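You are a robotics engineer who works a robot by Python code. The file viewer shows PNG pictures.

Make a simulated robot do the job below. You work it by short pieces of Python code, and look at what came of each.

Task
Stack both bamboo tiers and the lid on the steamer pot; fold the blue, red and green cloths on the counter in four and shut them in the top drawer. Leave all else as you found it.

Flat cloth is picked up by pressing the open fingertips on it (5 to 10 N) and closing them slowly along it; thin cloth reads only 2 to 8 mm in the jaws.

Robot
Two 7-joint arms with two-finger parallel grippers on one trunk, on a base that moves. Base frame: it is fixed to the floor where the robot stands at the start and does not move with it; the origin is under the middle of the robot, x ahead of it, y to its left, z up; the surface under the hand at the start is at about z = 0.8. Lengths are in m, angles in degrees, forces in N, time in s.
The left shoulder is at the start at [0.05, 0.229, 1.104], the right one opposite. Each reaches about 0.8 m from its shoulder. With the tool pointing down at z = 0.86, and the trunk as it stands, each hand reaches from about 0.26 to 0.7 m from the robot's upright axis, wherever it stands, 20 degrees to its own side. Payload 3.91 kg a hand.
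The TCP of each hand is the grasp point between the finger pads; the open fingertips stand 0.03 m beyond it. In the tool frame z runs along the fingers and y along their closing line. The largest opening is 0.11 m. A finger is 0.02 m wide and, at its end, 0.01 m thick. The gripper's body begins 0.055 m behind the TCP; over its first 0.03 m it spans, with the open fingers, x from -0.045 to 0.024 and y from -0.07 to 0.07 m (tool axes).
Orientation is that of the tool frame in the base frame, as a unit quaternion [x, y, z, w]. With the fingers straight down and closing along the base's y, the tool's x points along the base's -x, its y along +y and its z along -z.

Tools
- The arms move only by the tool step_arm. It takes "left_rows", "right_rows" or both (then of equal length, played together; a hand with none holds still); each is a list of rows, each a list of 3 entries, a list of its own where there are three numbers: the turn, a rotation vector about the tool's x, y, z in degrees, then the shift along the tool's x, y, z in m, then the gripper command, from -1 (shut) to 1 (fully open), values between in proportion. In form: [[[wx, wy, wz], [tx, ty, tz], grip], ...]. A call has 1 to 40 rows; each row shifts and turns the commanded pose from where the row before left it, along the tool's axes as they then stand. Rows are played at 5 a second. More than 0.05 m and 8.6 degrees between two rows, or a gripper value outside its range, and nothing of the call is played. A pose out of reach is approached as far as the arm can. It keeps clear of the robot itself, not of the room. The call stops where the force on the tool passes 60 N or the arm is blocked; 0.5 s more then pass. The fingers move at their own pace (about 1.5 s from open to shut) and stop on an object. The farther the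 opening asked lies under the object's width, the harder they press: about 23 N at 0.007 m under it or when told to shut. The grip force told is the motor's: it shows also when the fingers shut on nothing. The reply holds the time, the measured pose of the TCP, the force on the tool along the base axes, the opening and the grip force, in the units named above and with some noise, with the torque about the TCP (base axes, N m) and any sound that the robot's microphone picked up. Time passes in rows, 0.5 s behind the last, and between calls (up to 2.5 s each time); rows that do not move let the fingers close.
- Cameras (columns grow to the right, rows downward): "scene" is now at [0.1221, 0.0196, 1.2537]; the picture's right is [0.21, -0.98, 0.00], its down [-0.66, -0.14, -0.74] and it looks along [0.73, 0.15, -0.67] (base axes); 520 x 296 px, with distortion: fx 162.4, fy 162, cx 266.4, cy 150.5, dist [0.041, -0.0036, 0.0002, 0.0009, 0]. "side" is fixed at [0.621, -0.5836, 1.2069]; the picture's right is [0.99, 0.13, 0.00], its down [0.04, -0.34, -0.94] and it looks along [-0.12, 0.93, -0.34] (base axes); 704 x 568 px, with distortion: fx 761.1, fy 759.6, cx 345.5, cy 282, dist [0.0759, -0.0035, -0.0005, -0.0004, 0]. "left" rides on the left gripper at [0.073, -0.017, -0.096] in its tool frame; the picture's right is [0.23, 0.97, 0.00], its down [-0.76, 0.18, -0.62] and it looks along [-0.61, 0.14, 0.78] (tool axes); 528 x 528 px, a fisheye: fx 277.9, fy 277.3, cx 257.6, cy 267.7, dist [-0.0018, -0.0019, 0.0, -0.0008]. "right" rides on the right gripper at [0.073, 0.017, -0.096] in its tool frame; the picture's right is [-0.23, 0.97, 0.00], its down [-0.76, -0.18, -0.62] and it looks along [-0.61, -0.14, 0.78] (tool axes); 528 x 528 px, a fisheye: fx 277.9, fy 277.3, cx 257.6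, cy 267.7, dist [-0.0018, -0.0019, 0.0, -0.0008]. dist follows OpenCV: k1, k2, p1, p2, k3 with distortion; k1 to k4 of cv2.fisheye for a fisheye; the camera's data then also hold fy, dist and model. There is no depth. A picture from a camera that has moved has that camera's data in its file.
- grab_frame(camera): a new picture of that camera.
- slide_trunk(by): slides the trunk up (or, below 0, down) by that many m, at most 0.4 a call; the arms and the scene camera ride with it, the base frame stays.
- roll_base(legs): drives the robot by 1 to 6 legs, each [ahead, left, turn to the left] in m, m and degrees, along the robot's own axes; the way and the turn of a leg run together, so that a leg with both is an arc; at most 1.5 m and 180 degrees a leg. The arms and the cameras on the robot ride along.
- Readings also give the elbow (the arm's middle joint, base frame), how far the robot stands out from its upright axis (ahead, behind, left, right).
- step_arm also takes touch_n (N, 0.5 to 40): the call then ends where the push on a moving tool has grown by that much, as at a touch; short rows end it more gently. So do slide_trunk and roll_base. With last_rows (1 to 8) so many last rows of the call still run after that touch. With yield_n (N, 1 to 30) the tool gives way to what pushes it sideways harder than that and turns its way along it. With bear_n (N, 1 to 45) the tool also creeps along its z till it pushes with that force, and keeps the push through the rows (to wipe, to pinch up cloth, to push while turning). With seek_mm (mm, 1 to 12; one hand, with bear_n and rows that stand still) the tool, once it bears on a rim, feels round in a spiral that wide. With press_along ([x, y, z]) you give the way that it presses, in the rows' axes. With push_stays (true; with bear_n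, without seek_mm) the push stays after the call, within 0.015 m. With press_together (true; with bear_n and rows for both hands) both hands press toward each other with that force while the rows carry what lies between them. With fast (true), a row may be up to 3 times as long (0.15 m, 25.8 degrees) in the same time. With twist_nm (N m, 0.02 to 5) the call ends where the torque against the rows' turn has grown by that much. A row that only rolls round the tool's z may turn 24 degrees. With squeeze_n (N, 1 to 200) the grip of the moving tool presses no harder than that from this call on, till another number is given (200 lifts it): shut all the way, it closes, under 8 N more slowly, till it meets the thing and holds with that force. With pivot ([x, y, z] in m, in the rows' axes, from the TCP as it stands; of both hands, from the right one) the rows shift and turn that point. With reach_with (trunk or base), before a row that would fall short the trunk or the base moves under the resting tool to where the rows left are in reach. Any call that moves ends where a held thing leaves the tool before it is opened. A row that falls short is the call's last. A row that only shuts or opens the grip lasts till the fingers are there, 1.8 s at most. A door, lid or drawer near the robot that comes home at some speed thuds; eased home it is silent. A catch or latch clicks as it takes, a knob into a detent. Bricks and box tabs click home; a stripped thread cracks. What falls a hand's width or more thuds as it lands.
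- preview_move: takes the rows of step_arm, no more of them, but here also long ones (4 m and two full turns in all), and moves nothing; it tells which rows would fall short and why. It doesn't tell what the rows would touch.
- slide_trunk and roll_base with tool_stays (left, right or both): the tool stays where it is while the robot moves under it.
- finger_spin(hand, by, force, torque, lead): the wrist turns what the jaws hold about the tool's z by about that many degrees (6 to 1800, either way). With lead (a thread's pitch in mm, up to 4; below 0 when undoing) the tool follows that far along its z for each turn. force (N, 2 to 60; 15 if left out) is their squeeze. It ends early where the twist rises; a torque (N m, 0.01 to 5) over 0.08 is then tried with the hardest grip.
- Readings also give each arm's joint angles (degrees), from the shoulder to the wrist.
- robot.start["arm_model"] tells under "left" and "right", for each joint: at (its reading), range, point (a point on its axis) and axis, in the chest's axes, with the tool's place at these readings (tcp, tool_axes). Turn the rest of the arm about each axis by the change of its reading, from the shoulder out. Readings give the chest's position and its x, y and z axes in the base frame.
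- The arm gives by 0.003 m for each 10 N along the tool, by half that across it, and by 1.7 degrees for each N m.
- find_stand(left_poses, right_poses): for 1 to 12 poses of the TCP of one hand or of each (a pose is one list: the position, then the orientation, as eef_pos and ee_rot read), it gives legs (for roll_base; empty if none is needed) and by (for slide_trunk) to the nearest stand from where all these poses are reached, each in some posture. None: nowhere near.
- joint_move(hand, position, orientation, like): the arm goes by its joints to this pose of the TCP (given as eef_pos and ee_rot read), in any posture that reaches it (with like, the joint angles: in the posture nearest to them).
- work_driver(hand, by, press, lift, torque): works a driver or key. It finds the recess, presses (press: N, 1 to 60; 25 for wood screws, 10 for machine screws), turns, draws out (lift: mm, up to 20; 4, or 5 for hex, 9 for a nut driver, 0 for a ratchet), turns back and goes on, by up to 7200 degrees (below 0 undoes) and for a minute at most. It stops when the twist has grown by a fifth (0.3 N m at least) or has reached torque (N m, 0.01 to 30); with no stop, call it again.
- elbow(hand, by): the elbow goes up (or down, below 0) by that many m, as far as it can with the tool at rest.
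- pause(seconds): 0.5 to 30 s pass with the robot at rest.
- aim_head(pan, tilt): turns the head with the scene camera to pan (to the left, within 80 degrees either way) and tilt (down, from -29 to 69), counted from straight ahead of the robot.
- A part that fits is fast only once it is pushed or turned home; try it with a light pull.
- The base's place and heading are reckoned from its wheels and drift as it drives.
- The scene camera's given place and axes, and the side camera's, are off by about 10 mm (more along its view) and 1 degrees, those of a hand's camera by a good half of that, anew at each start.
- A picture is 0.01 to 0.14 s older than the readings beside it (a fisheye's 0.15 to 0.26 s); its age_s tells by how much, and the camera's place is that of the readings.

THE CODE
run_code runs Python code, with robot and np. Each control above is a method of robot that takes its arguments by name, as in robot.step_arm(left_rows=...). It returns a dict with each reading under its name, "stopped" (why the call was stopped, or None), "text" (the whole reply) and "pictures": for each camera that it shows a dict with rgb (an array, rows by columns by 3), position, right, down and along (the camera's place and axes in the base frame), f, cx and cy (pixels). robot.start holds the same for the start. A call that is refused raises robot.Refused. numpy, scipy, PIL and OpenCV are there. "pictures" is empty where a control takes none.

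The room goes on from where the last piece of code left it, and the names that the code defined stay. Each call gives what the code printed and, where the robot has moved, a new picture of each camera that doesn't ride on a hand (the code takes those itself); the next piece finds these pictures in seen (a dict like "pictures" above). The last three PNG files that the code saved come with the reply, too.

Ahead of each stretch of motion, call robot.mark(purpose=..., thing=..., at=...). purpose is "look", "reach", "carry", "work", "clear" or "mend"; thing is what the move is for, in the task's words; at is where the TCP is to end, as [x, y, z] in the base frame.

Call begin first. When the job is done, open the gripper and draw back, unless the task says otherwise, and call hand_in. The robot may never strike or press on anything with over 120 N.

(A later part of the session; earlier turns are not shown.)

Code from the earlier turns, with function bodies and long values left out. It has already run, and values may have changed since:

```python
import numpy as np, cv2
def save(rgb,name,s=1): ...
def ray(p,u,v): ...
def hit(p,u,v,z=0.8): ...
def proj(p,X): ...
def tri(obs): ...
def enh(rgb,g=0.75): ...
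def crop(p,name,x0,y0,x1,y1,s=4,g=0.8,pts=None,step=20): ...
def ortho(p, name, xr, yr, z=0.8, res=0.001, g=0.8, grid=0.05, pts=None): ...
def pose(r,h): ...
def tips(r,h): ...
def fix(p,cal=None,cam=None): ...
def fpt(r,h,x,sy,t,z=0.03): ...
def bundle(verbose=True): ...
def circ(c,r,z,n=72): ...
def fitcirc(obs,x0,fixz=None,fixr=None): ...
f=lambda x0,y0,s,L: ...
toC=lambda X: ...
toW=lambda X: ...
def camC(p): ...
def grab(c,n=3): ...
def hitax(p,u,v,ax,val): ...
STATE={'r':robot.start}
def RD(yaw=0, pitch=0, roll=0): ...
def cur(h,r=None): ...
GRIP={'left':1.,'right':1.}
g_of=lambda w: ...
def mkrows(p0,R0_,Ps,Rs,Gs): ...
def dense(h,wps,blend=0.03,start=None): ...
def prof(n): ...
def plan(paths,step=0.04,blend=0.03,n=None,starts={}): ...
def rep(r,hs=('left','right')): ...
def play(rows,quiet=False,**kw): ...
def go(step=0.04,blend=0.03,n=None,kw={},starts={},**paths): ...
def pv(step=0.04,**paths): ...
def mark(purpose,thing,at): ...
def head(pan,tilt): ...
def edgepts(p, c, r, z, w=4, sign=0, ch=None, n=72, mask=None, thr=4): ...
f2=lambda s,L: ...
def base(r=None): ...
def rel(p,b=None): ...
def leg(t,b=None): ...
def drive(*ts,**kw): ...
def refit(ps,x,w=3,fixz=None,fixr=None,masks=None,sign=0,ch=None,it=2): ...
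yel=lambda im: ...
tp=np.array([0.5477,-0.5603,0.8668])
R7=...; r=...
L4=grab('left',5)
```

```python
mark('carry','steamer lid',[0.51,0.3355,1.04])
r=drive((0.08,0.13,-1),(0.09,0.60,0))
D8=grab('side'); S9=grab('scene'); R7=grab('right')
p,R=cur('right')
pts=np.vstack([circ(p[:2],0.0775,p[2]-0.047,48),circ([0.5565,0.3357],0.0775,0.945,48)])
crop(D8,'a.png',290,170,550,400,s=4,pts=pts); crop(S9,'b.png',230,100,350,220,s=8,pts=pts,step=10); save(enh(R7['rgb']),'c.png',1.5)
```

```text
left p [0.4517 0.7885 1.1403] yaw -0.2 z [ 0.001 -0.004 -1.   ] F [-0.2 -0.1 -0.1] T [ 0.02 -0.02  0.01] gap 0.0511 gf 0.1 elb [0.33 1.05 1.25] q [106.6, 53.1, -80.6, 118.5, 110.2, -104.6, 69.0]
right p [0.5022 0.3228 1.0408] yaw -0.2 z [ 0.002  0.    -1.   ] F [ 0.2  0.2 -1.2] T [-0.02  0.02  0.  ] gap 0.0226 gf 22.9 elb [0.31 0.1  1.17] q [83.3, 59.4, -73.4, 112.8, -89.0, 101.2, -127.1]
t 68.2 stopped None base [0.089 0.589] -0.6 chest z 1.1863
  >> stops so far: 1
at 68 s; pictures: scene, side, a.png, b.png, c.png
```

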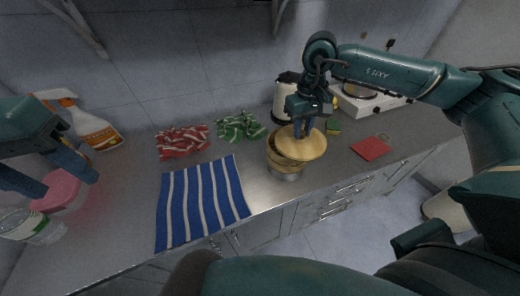

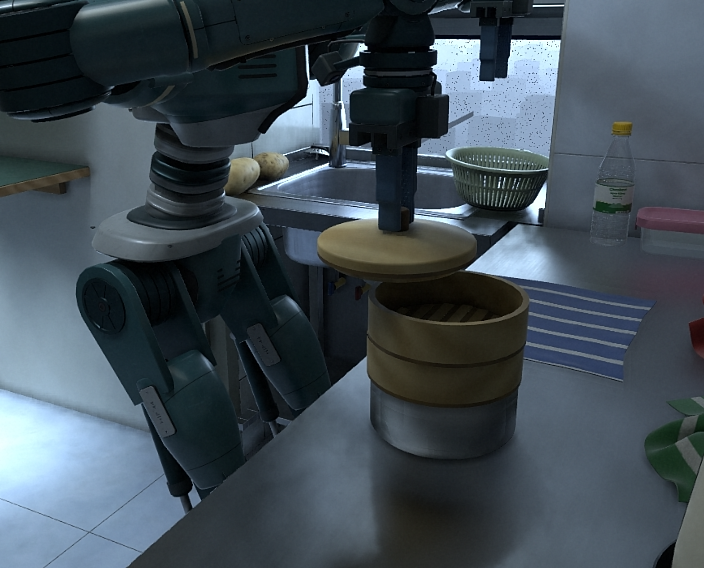

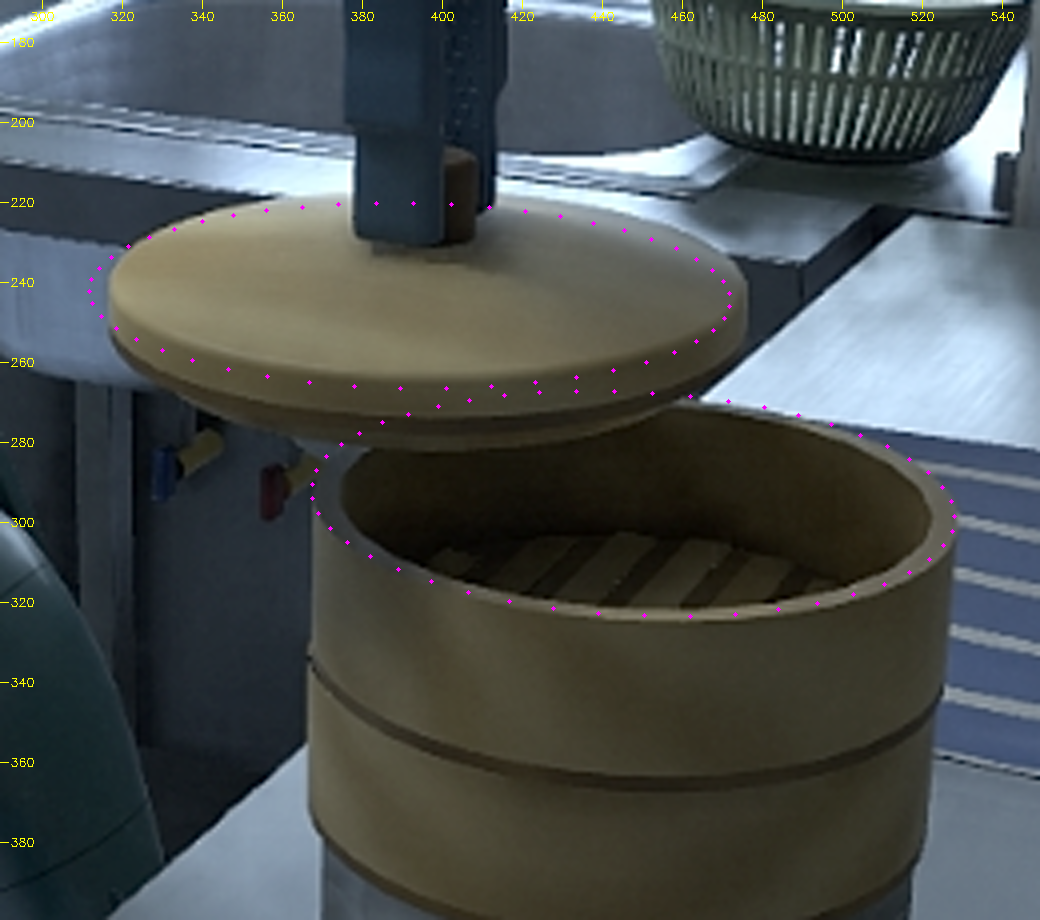

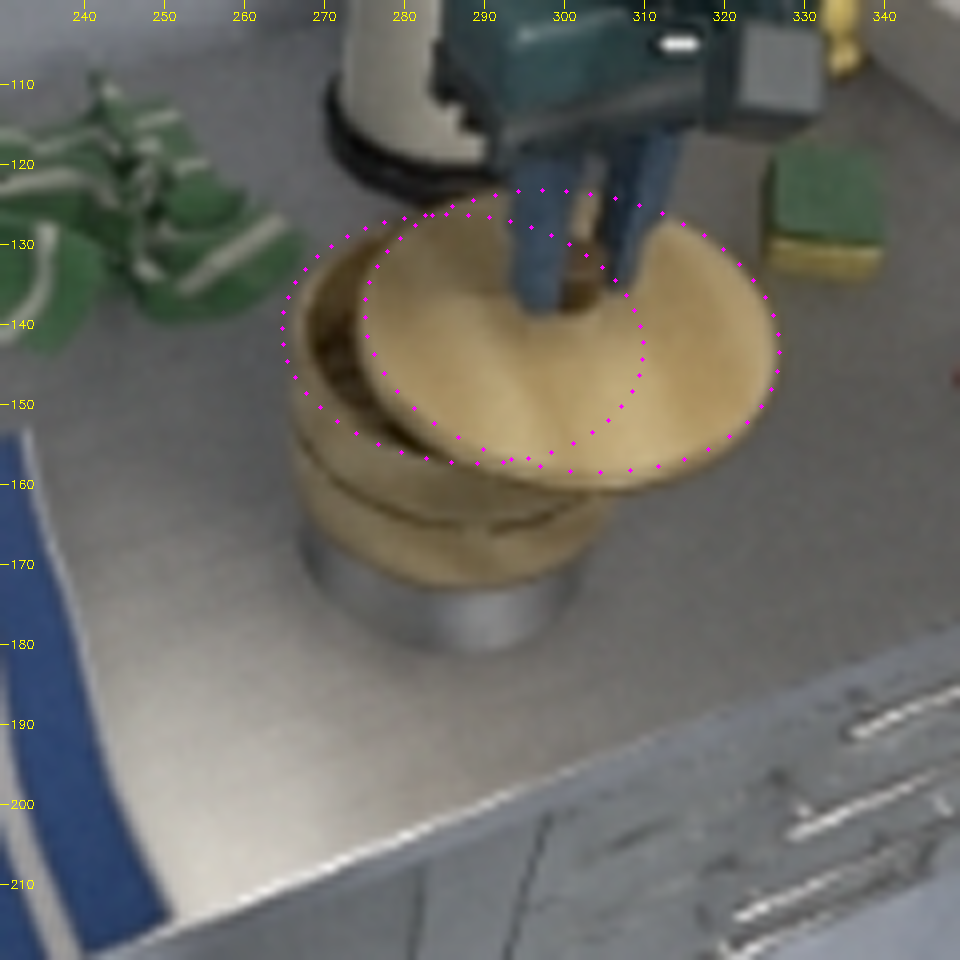

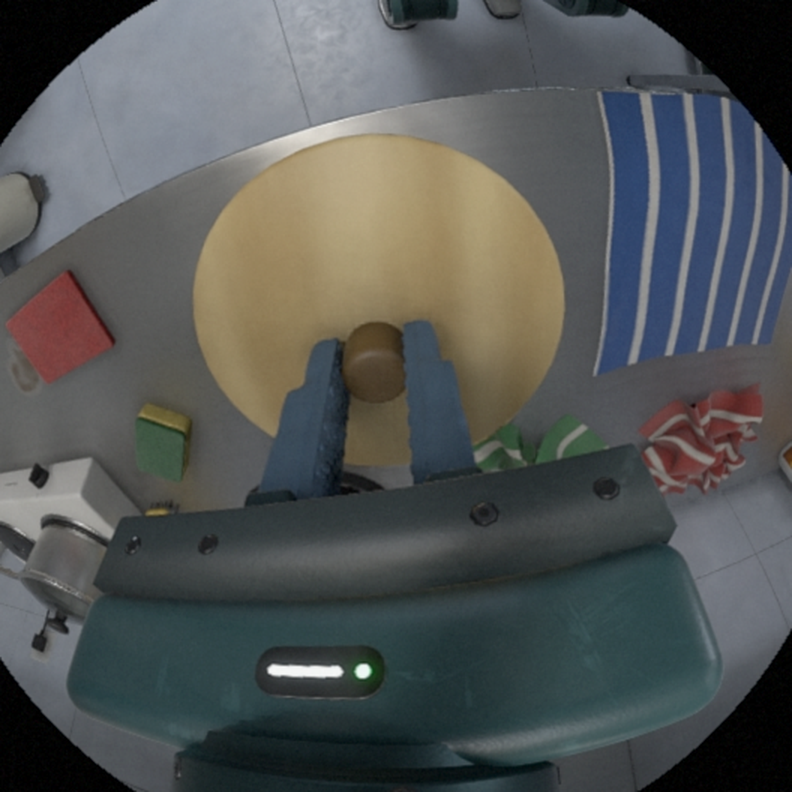

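```python
t=np.array([0.553,0.3315,1.019])
mark('carry','steamer lid',t)
r=go(right=[(t+[-0.01,0,0.015],RD(0),-1),(t,RD(0),-1)],step=0.02,blend=0.01)
D9=grab('side'); S10=grab('scene',6)
p,R=cur('right')
pts=np.vstack([circ([0.5565,0.3357],0.0775,p[2]-0.047,48),circ([0.5565,0.3357],0.0775,0.945,48)])
crop(D9,'a.png',350,200,550,400,s=5,pts=pts); crop(S10,'b.png',255,110,325,190,s=12,pts=pts,step=10)
def silh(S,c,zs,rows,xr):
    G=yel(S['rgb'].astype(float)); A=np.vstack([proj(S,circ(c,0.0775,z,720)) for z in zs])
    for row in rows:
        m=np.abs(A[:,1]-row)<0.2; a,b=A[m,0].min(),A[m,0].max(); o=[]
        for x0,sg in((a,1),(b,-1)):
            i=int(round(x0))-4; d=np.diff(G[row,i:i+9])*sg; k=np.argmax(d); w=np.clip(d[max(k-1,0):k+2],0,None); o.append(i+.5+max(k-1,0)+w@np.arange(len(w))/w.sum()-x0)
        print(row,np.round(o,2),round(np.mean(o),2))
silh(S10,[0.553,0.3315],np.r_[np.linspace(p[2]-0.055,p[2]-0.047,10),np.linspace(0.864,0.945,60)],range(132,164,2),None)
```

```text
right p [0.5526 0.3311 1.0185] yaw -0.2 z [-0.001  0.004 -1.   ] F [ 0.3  0.1 -1.3] T [-0.01  0.03  0.01] gap 0.0226 gf 23.0 elb [0.34 0.12 1.16] q [81.7, 52.0, -75.1, 101.0, -93.3, 99.1, -132.0]
t 69.6 stopped None base [0.089 0.589] -0.6 chest z 1.1863
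  >> right joints allow a turn about the tool's z of: [300.0, -40.0] | stops so far: 1
132 [-0.83 -0.08] -0.45
134 [ 0.09 -0.72] -0.32
136 [ 0.16 -0.38] -0.11
138 [-0.53 -0.44] -0.49
140 [ 0.23 -0.37] -0.07
142 [ 0.4  -0.01] 0.2
144 [ 1.35 -0.33] 0.51
146 [-0.43 -0.72] -0.58
148 [-0.67 -0.33] -0.5
150 [-0.73 -0.52] -0.63
152 [-0.59 -0.11] -0.35
154 [ 0.12 -0.38] -0.13
156 [-0.56 -0.02] -0.29
158 [-0.7  -0.31] -0.51
160 [-0.39 -0.62] -0.51
162 [-0.37 -0.26] -0.31
at 70 s; pictures: scene, side, a.png, b.png
```

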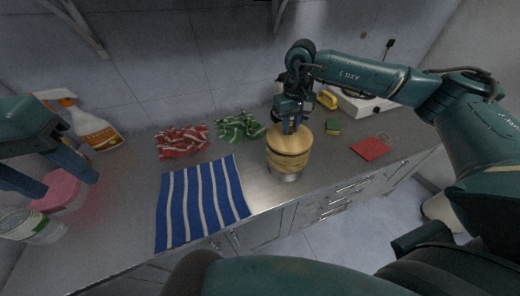

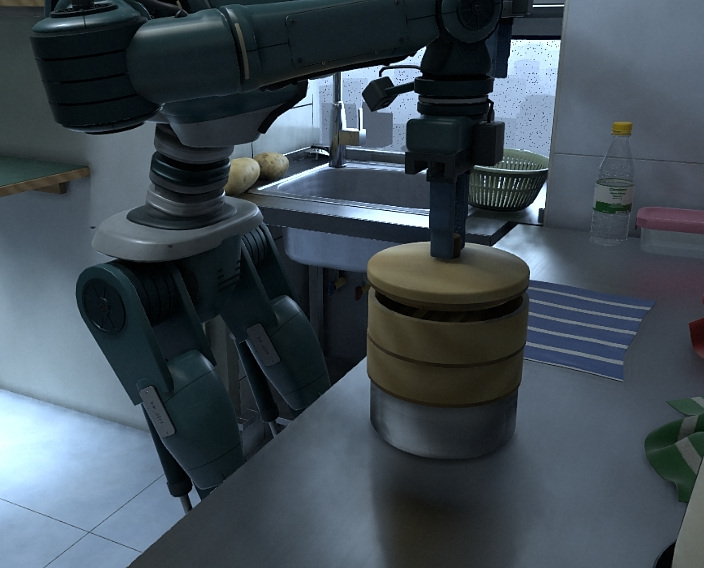

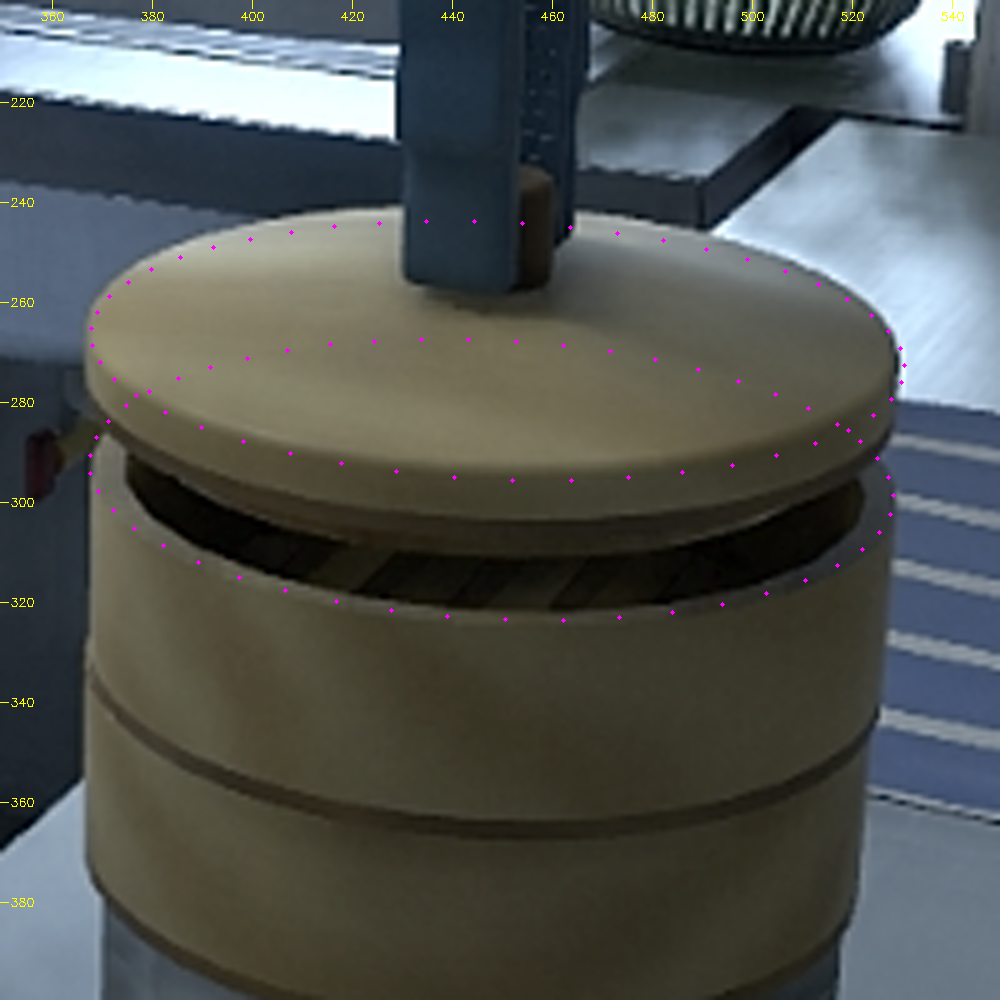

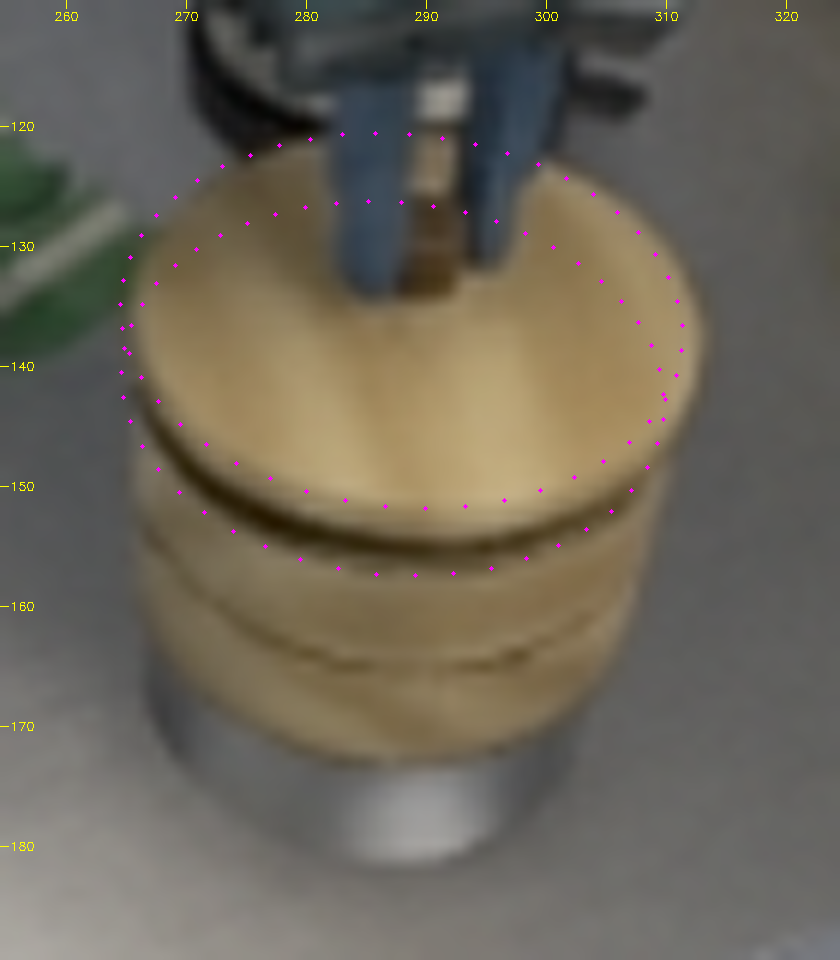

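```python
t=np.array([0.5535,0.332,1.002])
mark('carry','steamer lid',t)
r=go(right=[(t+[0,0,0.012],RD(0),-1),(t-[0,0,0.008],RD(0),-1)],step=0.003,blend=0.002,kw=dict(touch_n=3.5))
D10=grab('side'); crop(D10,'a.png',350,200,550,400,s=5)
```

```text
right p [0.5542 0.3316 1.0024] yaw 0.3 z [-0.004 -0.003 -1.   ] F [0.3 0.4 0.3] T [-0.08  0.01  0.02] gap 0.0226 gf 22.8 elb [0.34 0.13 1.16] q [80.2, 51.7, -75.9, 100.6, -94.8, 97.7, -132.7]
t 72.0 stopped stopped in row 10 (right hand): the force on the tool changed by as much as was asked; the commanded pose now lies on the row's line, as far along as the tool got base [0.089 0.589] -0.6 chest z 1.1862
  >> right joints allow a turn about the tool's z of: [300.0, -40.0] | stops so far: 1 | stopped in row 10 (right hand): the force on the tool changed by as much as was asked; the commanded pose now lies on the row's line, as far along as the tool got
at 72 s; pictures: scene, side, a.png
```

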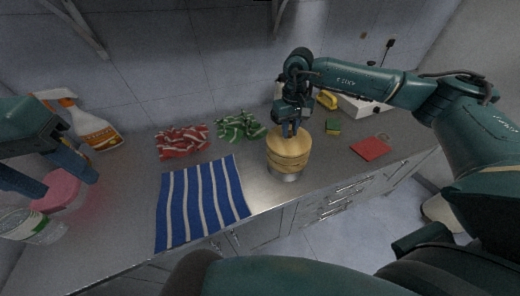

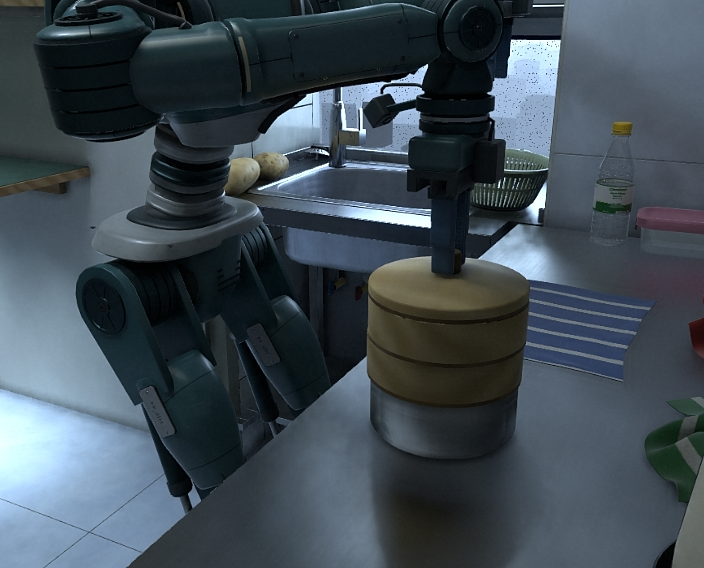

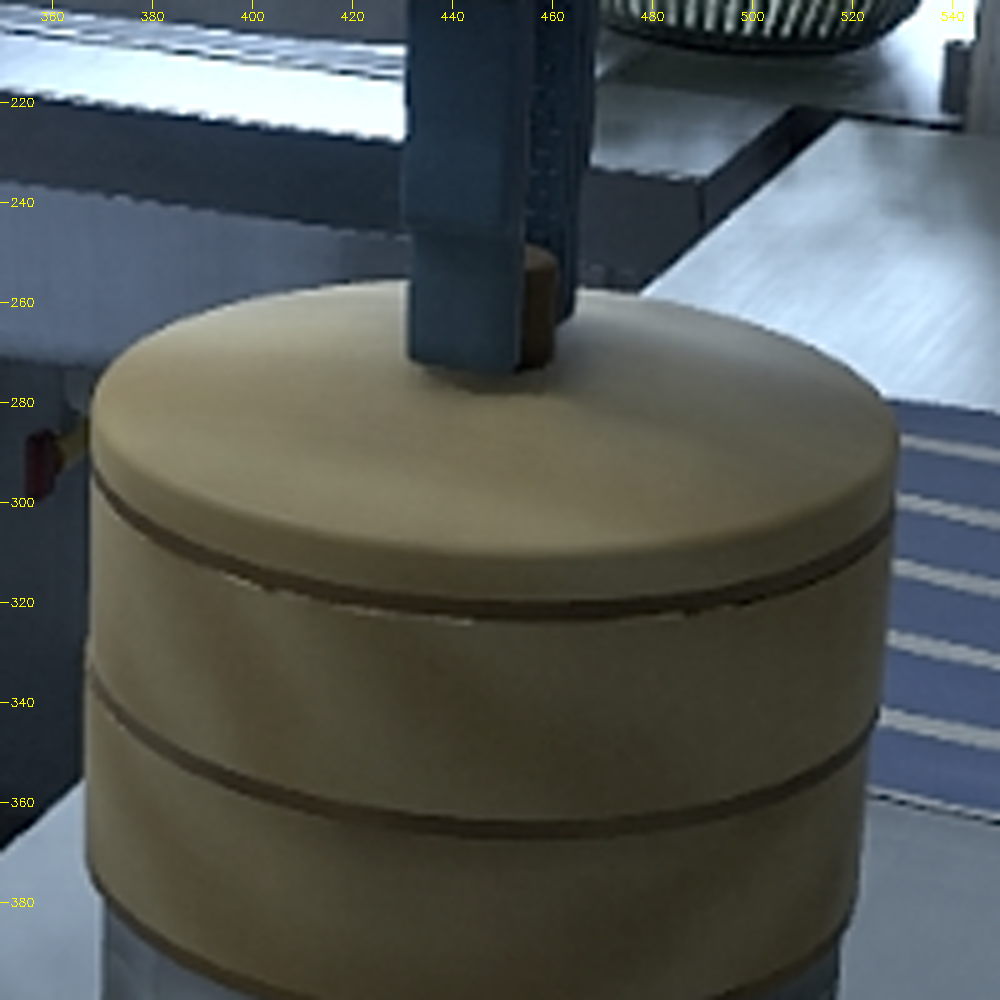

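```python
S11=grab('scene',6)
ortho(S11,'a.png',(0.38,1.05),(0.28,1.1),z=0.802,res=0.0008,grid=0.05)
ortho(R7,'b.png',(0.38,1.05),(0.28,1.1),z=0.802,res=0.0008,grid=0.05)
for nm,wl,wr in(('pinch',([0.675,0.785,0.83],RD(-90)),([0.672,0.54,0.83],RD(-90))),('end',([0.455,0.785,0.84],RD(-90,30)),([0.455,0.54,0.84],RD(-90,30)))):
    print(nm); pv(left=[wl],right=[([0.6,0.45,1.06],RD(-40)),wr])
```

```text
pinch
15 rows: every row is in reach
end
16 rows: every row is in reach
at 72 s; pictures: scene, side, a.png, b.png
```

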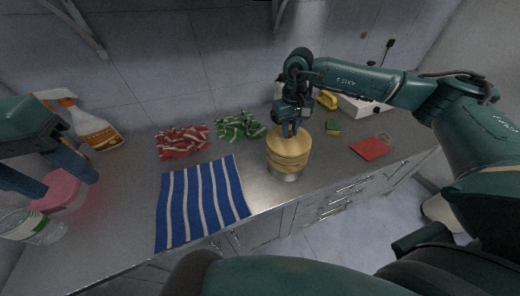

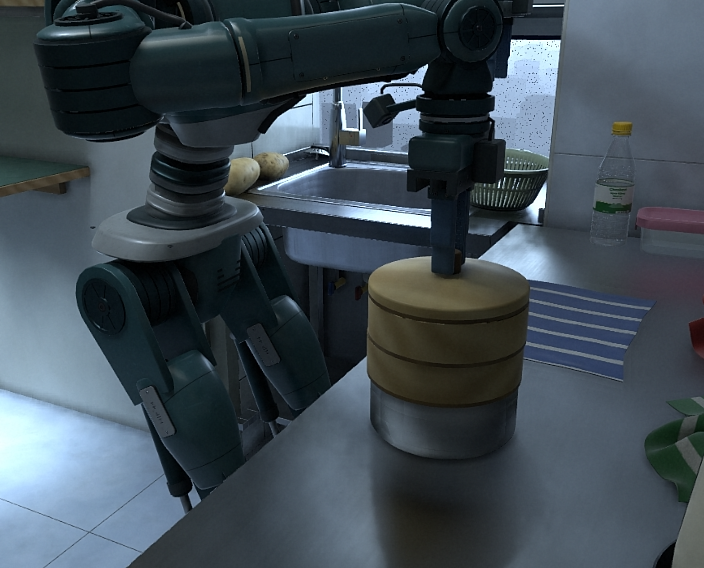

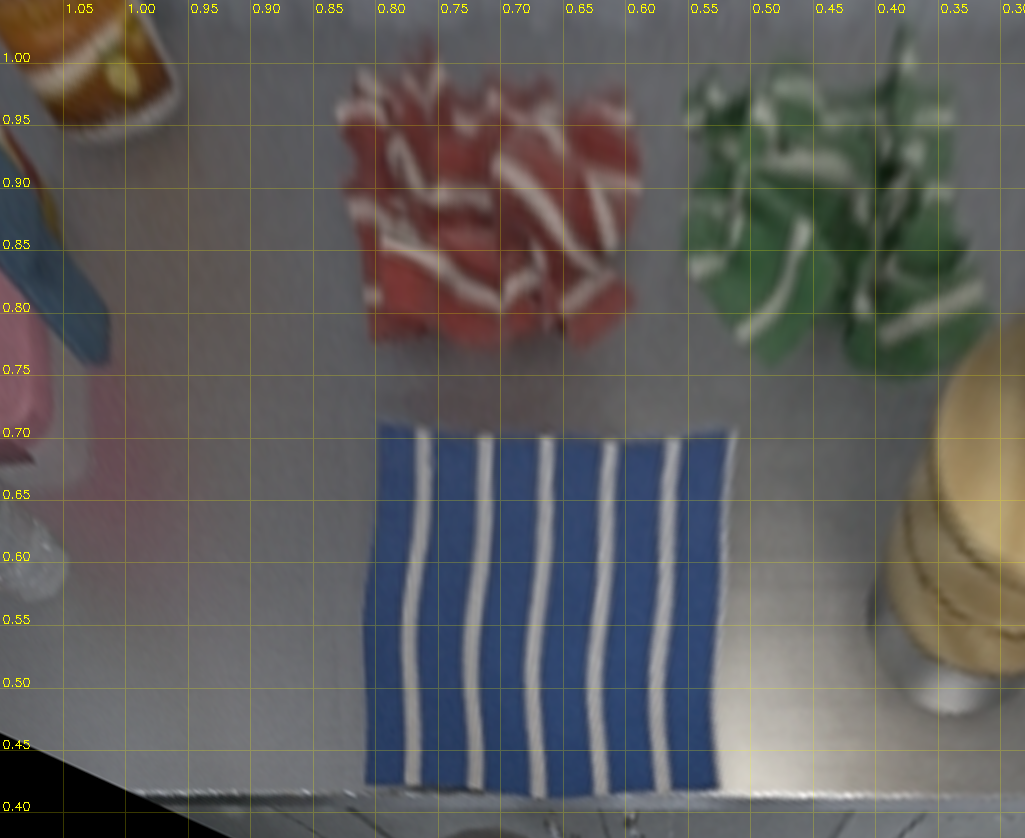

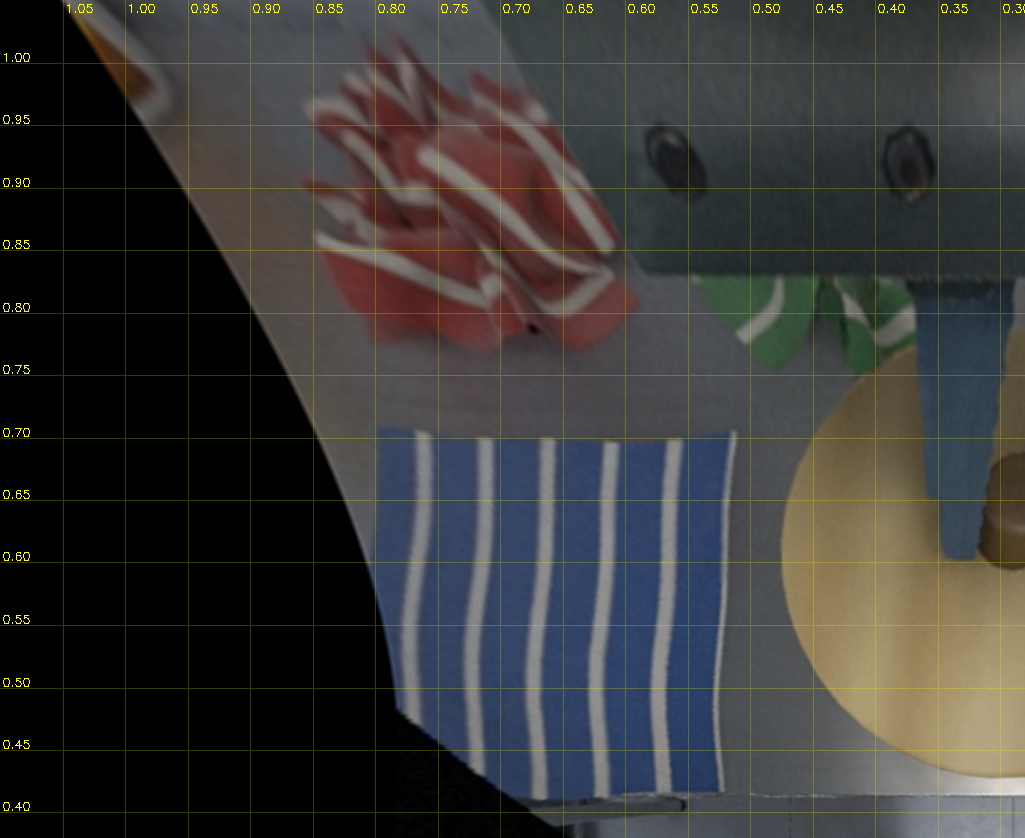

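```python
p,R=cur('right')
mark('clear','steamer lid',p+[0,0,0.045])
play({'right':[[[0,0,0],[0,0,0],g_of(0.044)]]},quiet=True)
mark('reach','blue cloth',[0.669,0.535,0.86])
r=go(right=[(p+[0,0,0.05],None,None),([0.63,0.50,1.03],RD(-55),None),([0.669,0.535,0.92],RD(-90),None),([0.669,0.535,0.86],RD(-90),None)],
     left=[([0.673,0.778,0.93],RD(-90),g_of(0.044)),([0.673,0.778,0.86],RD(-90),None)],blend=0.025)
head(6,52)
L5=grab('left'); R8=grab('right'); S12=grab('scene')
def tipsC(h): return np.array([toC(t) for t in tips(STATE['r'],h)])
def foot(h,z=0.802):
    T=tipsC(h); T[:,2]=z; return T
fp=np.vstack([foot('left'),foot('right')])
crop(L5,'a.png',0,0,528,400,s=2,pts=fp,step=40); crop(R8,'b.png',0,0,528,400,s=2,pts=fp,step=40); save(enh(S12['rgb']),'c.png',2.5)
```

```text
right p [0.6681 0.5354 0.8596] yaw -90.0 z [ 0.006  0.001 -1.   ] F [0.1 0.4 0.1] T [-0.04  0.02  0.  ] gap 0.0437 gf 0.0 elb [0.43 0.35 1.09] q [72.4, 4.2, -82.2, 46.0, -107.3, 82.2, -48.6]
left p [0.6725 0.7781 0.8599] yaw -90.0 z [ 0.002 -0.001 -1.   ] F [-0.1 -0.   0.2] T [ 0.   -0.01  0.  ] gap 0.0451 gf 0.1 elb [0.42 0.93 1.12] q [76.8, 24.8, -92.5, 58.0, 84.0, -76.8, -55.5]
t 77.1 stopped None base [0.089 0.589] -0.6 chest z 1.1864
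  >> left joints allow a turn about the tool's z of: [110.0, -230.0] | right joints allow a turn about the tool's z of: [230.0, -120.0] | stops so far: 1
at 78 s; pictures: scene, side, a.png, b.png, c.png
```

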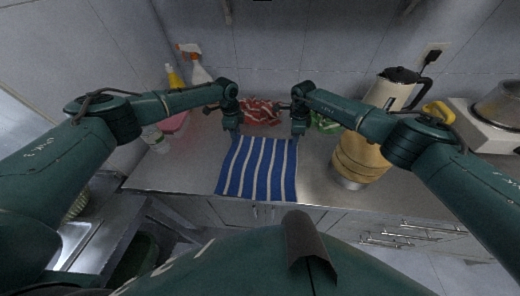

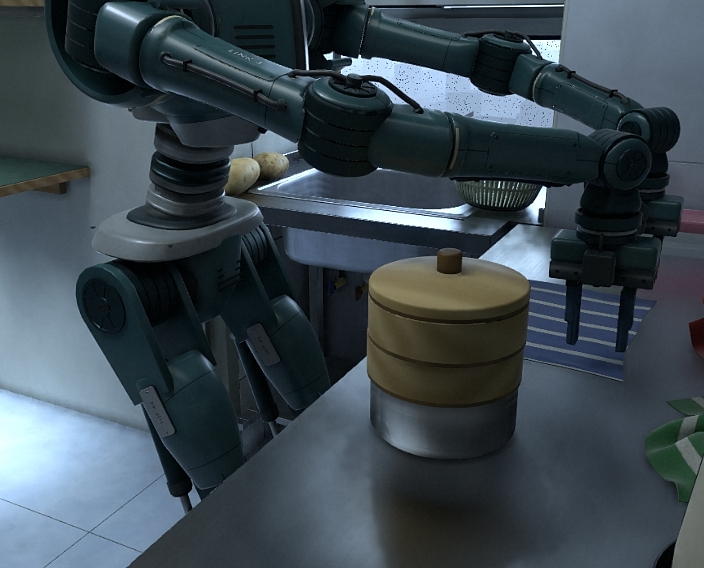

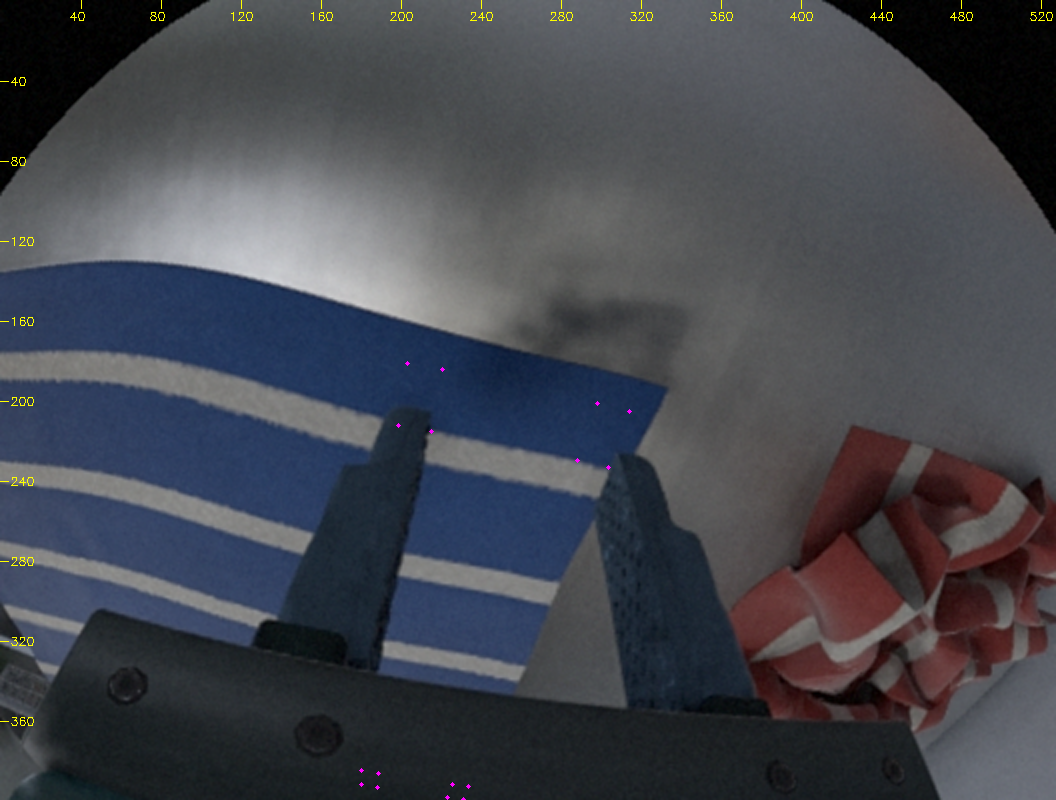

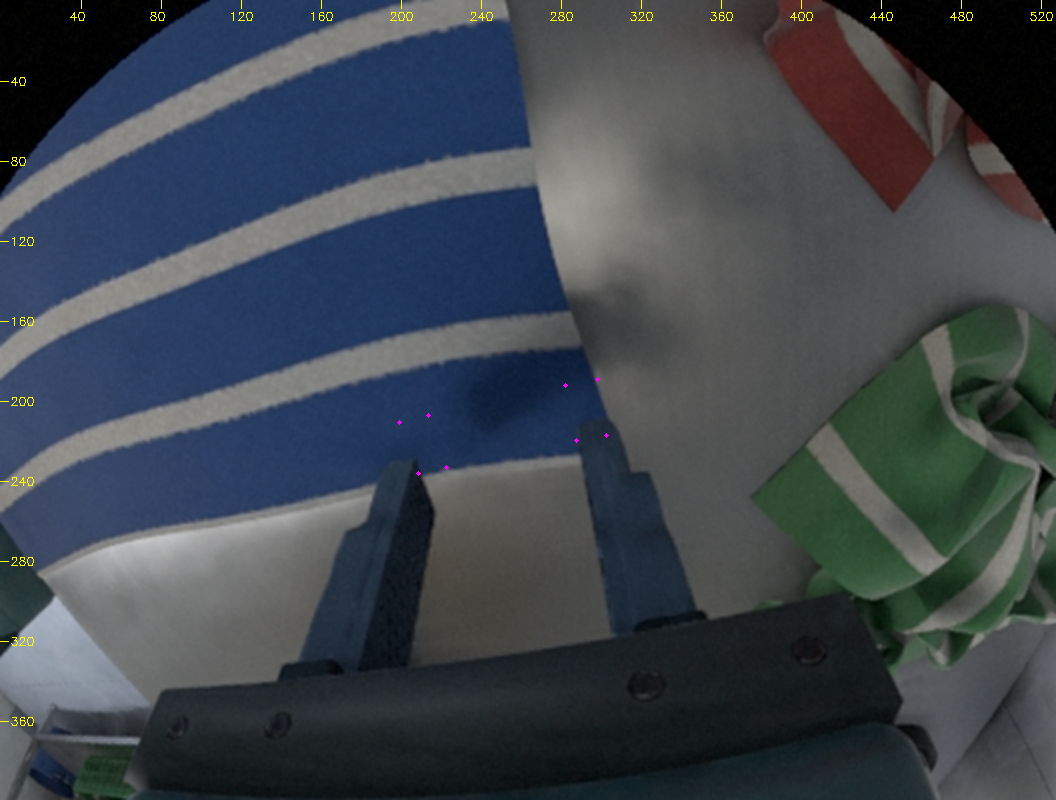

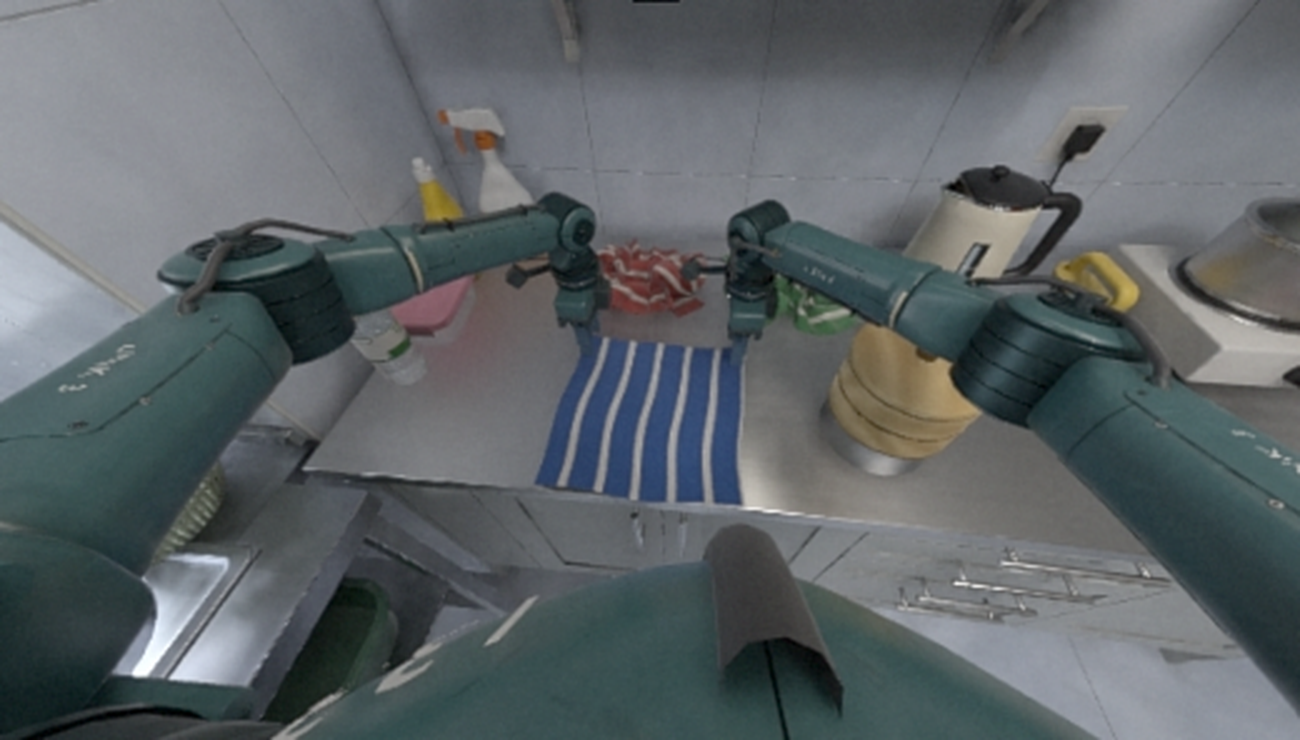

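```python
Z=[0,0,0]
def pinch(hs,g0,n=9,f=7,wait=4,shift=None,**kw):
    rows={}
    for h in hs:
        s=np.zeros(3) if shift is None else cur(h)[1].T@np.array(shift[h],float)/n
        rows[h]=[[Z,Z,GRIP[h]]]*wait+[[Z,s.tolist(),g_of(g0*(1-(i+1)/n))] for i in range(n)]+[[Z,Z,-1]]*2
    return play(rows,bear_n=f,**kw)
mark('reach','blue cloth',[0.667,0.536,0.832])
r=go(right=[([0.667,0.536,0.836],RD(-90),None)],left=[([0.674,0.780,0.836],RD(-90),None)],step=0.012)
mark('work','blue cloth',[0.667,0.536,0.832])
r=pinch(['left','right'],0.044)
L6=grab('left'); R9=grab('right')
crop(L6,'a.png',100,80,420,360,s=3,step=40); crop(R9,'b.png',100,80,420,360,s=3,step=40)
```

```text
right p [0.667  0.5358 0.8363] yaw -90.0 z [-0.006 -0.001 -1.   ] F [0.3 0.1 0. ] T [-0.01  0.04  0.  ] gap 0.0437 gf 0.0 elb [0.43 0.36 1.09] q [70.6, 2.4, -82.8, 41.9, -107.5, 80.0, -50.5]
left p [0.6745 0.7801 0.8361] yaw -90.0 z [ 0.002 -0.001 -1.   ] F [-0.1 -0.   0. ] T [ 0.01 -0.01  0.01] gap 0.0451 gf 0.2 elb [0.42 0.92 1.11] q [74.5, 23.3, -92.4, 54.4, 83.2, -74.7, -57.3]
t 79.6 stopped None base [0.089 0.589] -0.6 chest z 1.1864
  >> left joints allow a turn about the tool's z of: [110.0, -230.0] | right joints allow a turn about the tool's z of: [230.0, -120.0] | stops so far: 1
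left p [0.6747 0.7789 0.8348] yaw -89.8 z [ 0.001 -0.003 -1.   ] F [-0.9  0.6  6.4] T [-0.   -0.02  0.01] gap 0.0033 gf 2.4 elb [0.42 0.92 1.11] q [74.0, 22.8, -91.7, 53.4, 82.9, -74.8, -57.8]
right p [0.6667 0.5361 0.8313] yaw -89.7 z [ 0.001 -0.003 -1.   ] F [-0.8 -0.1  6.8] T [-0.05  0.08  0.  ] gap 0.0033 gf 3.8 elb [0.43 0.37 1.08] q [70.2, 1.9, -83.1, 40.9, -107.7, 79.2, -51.1]
t 88.9 stopped None base [0.089 0.589] -0.6 chest z 1.1863
  >> left_mean force: [-0.1, 0.2, 6.78] | right_mean force: [-0.8, 0.29, 6.49] | left joints allow a turn about the tool's z of: [110.0, -230.0] | right joints allow a turn about the tool's z of: [230.0, -120.0] | stops so far: 1
at 89 s; pictures: scene, side, a.png, b.png
```

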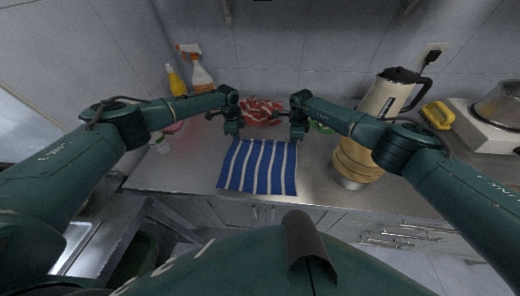

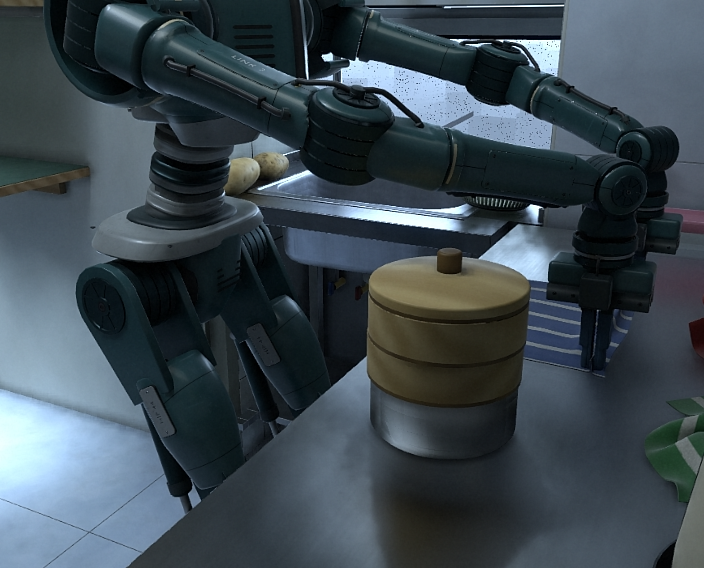

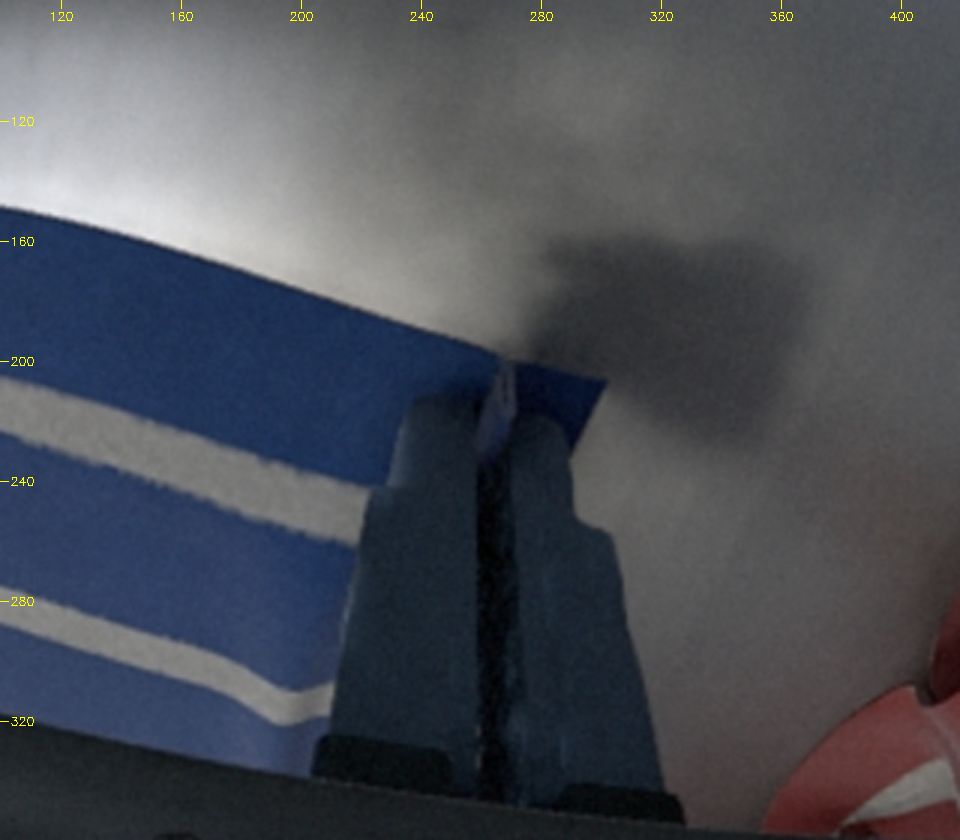

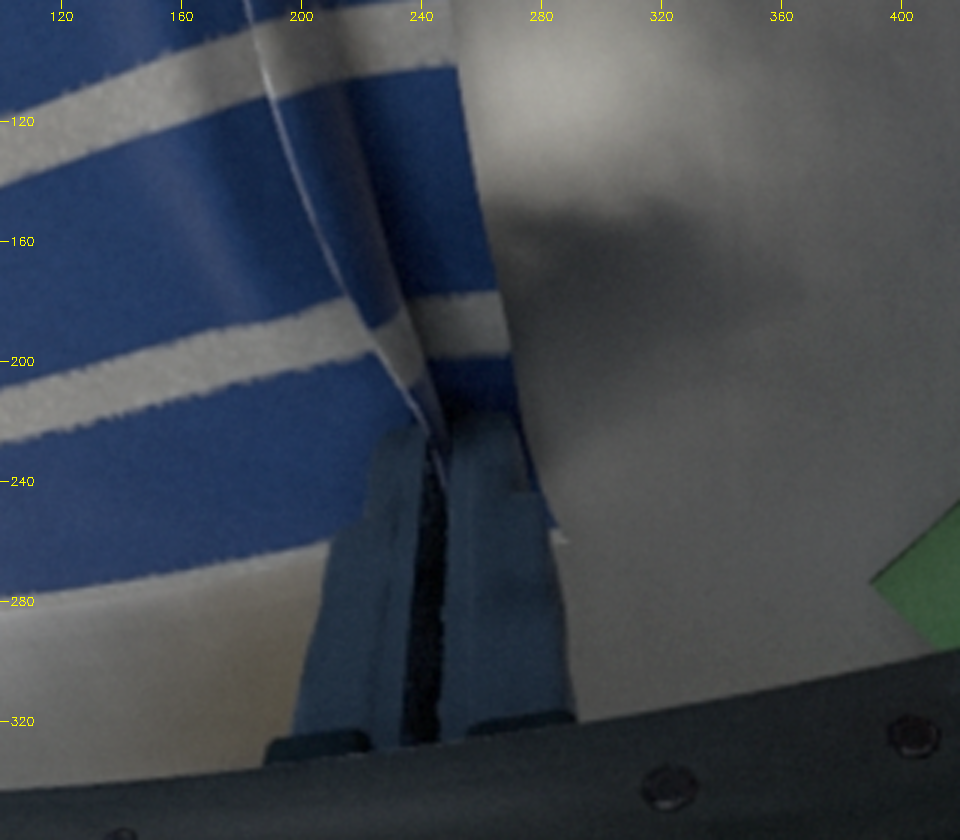

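```python
S13=grab('scene',6); D11=grab('side')
ortho(S13,'a.png',(0.38,0.78),(0.42,0.92),z=0.802,res=0.0005,grid=0.05)
crop(D11,'b.png',520,270,680,400,s=6)
```

```text
at 89 s; pictures: a.png, b.png
```

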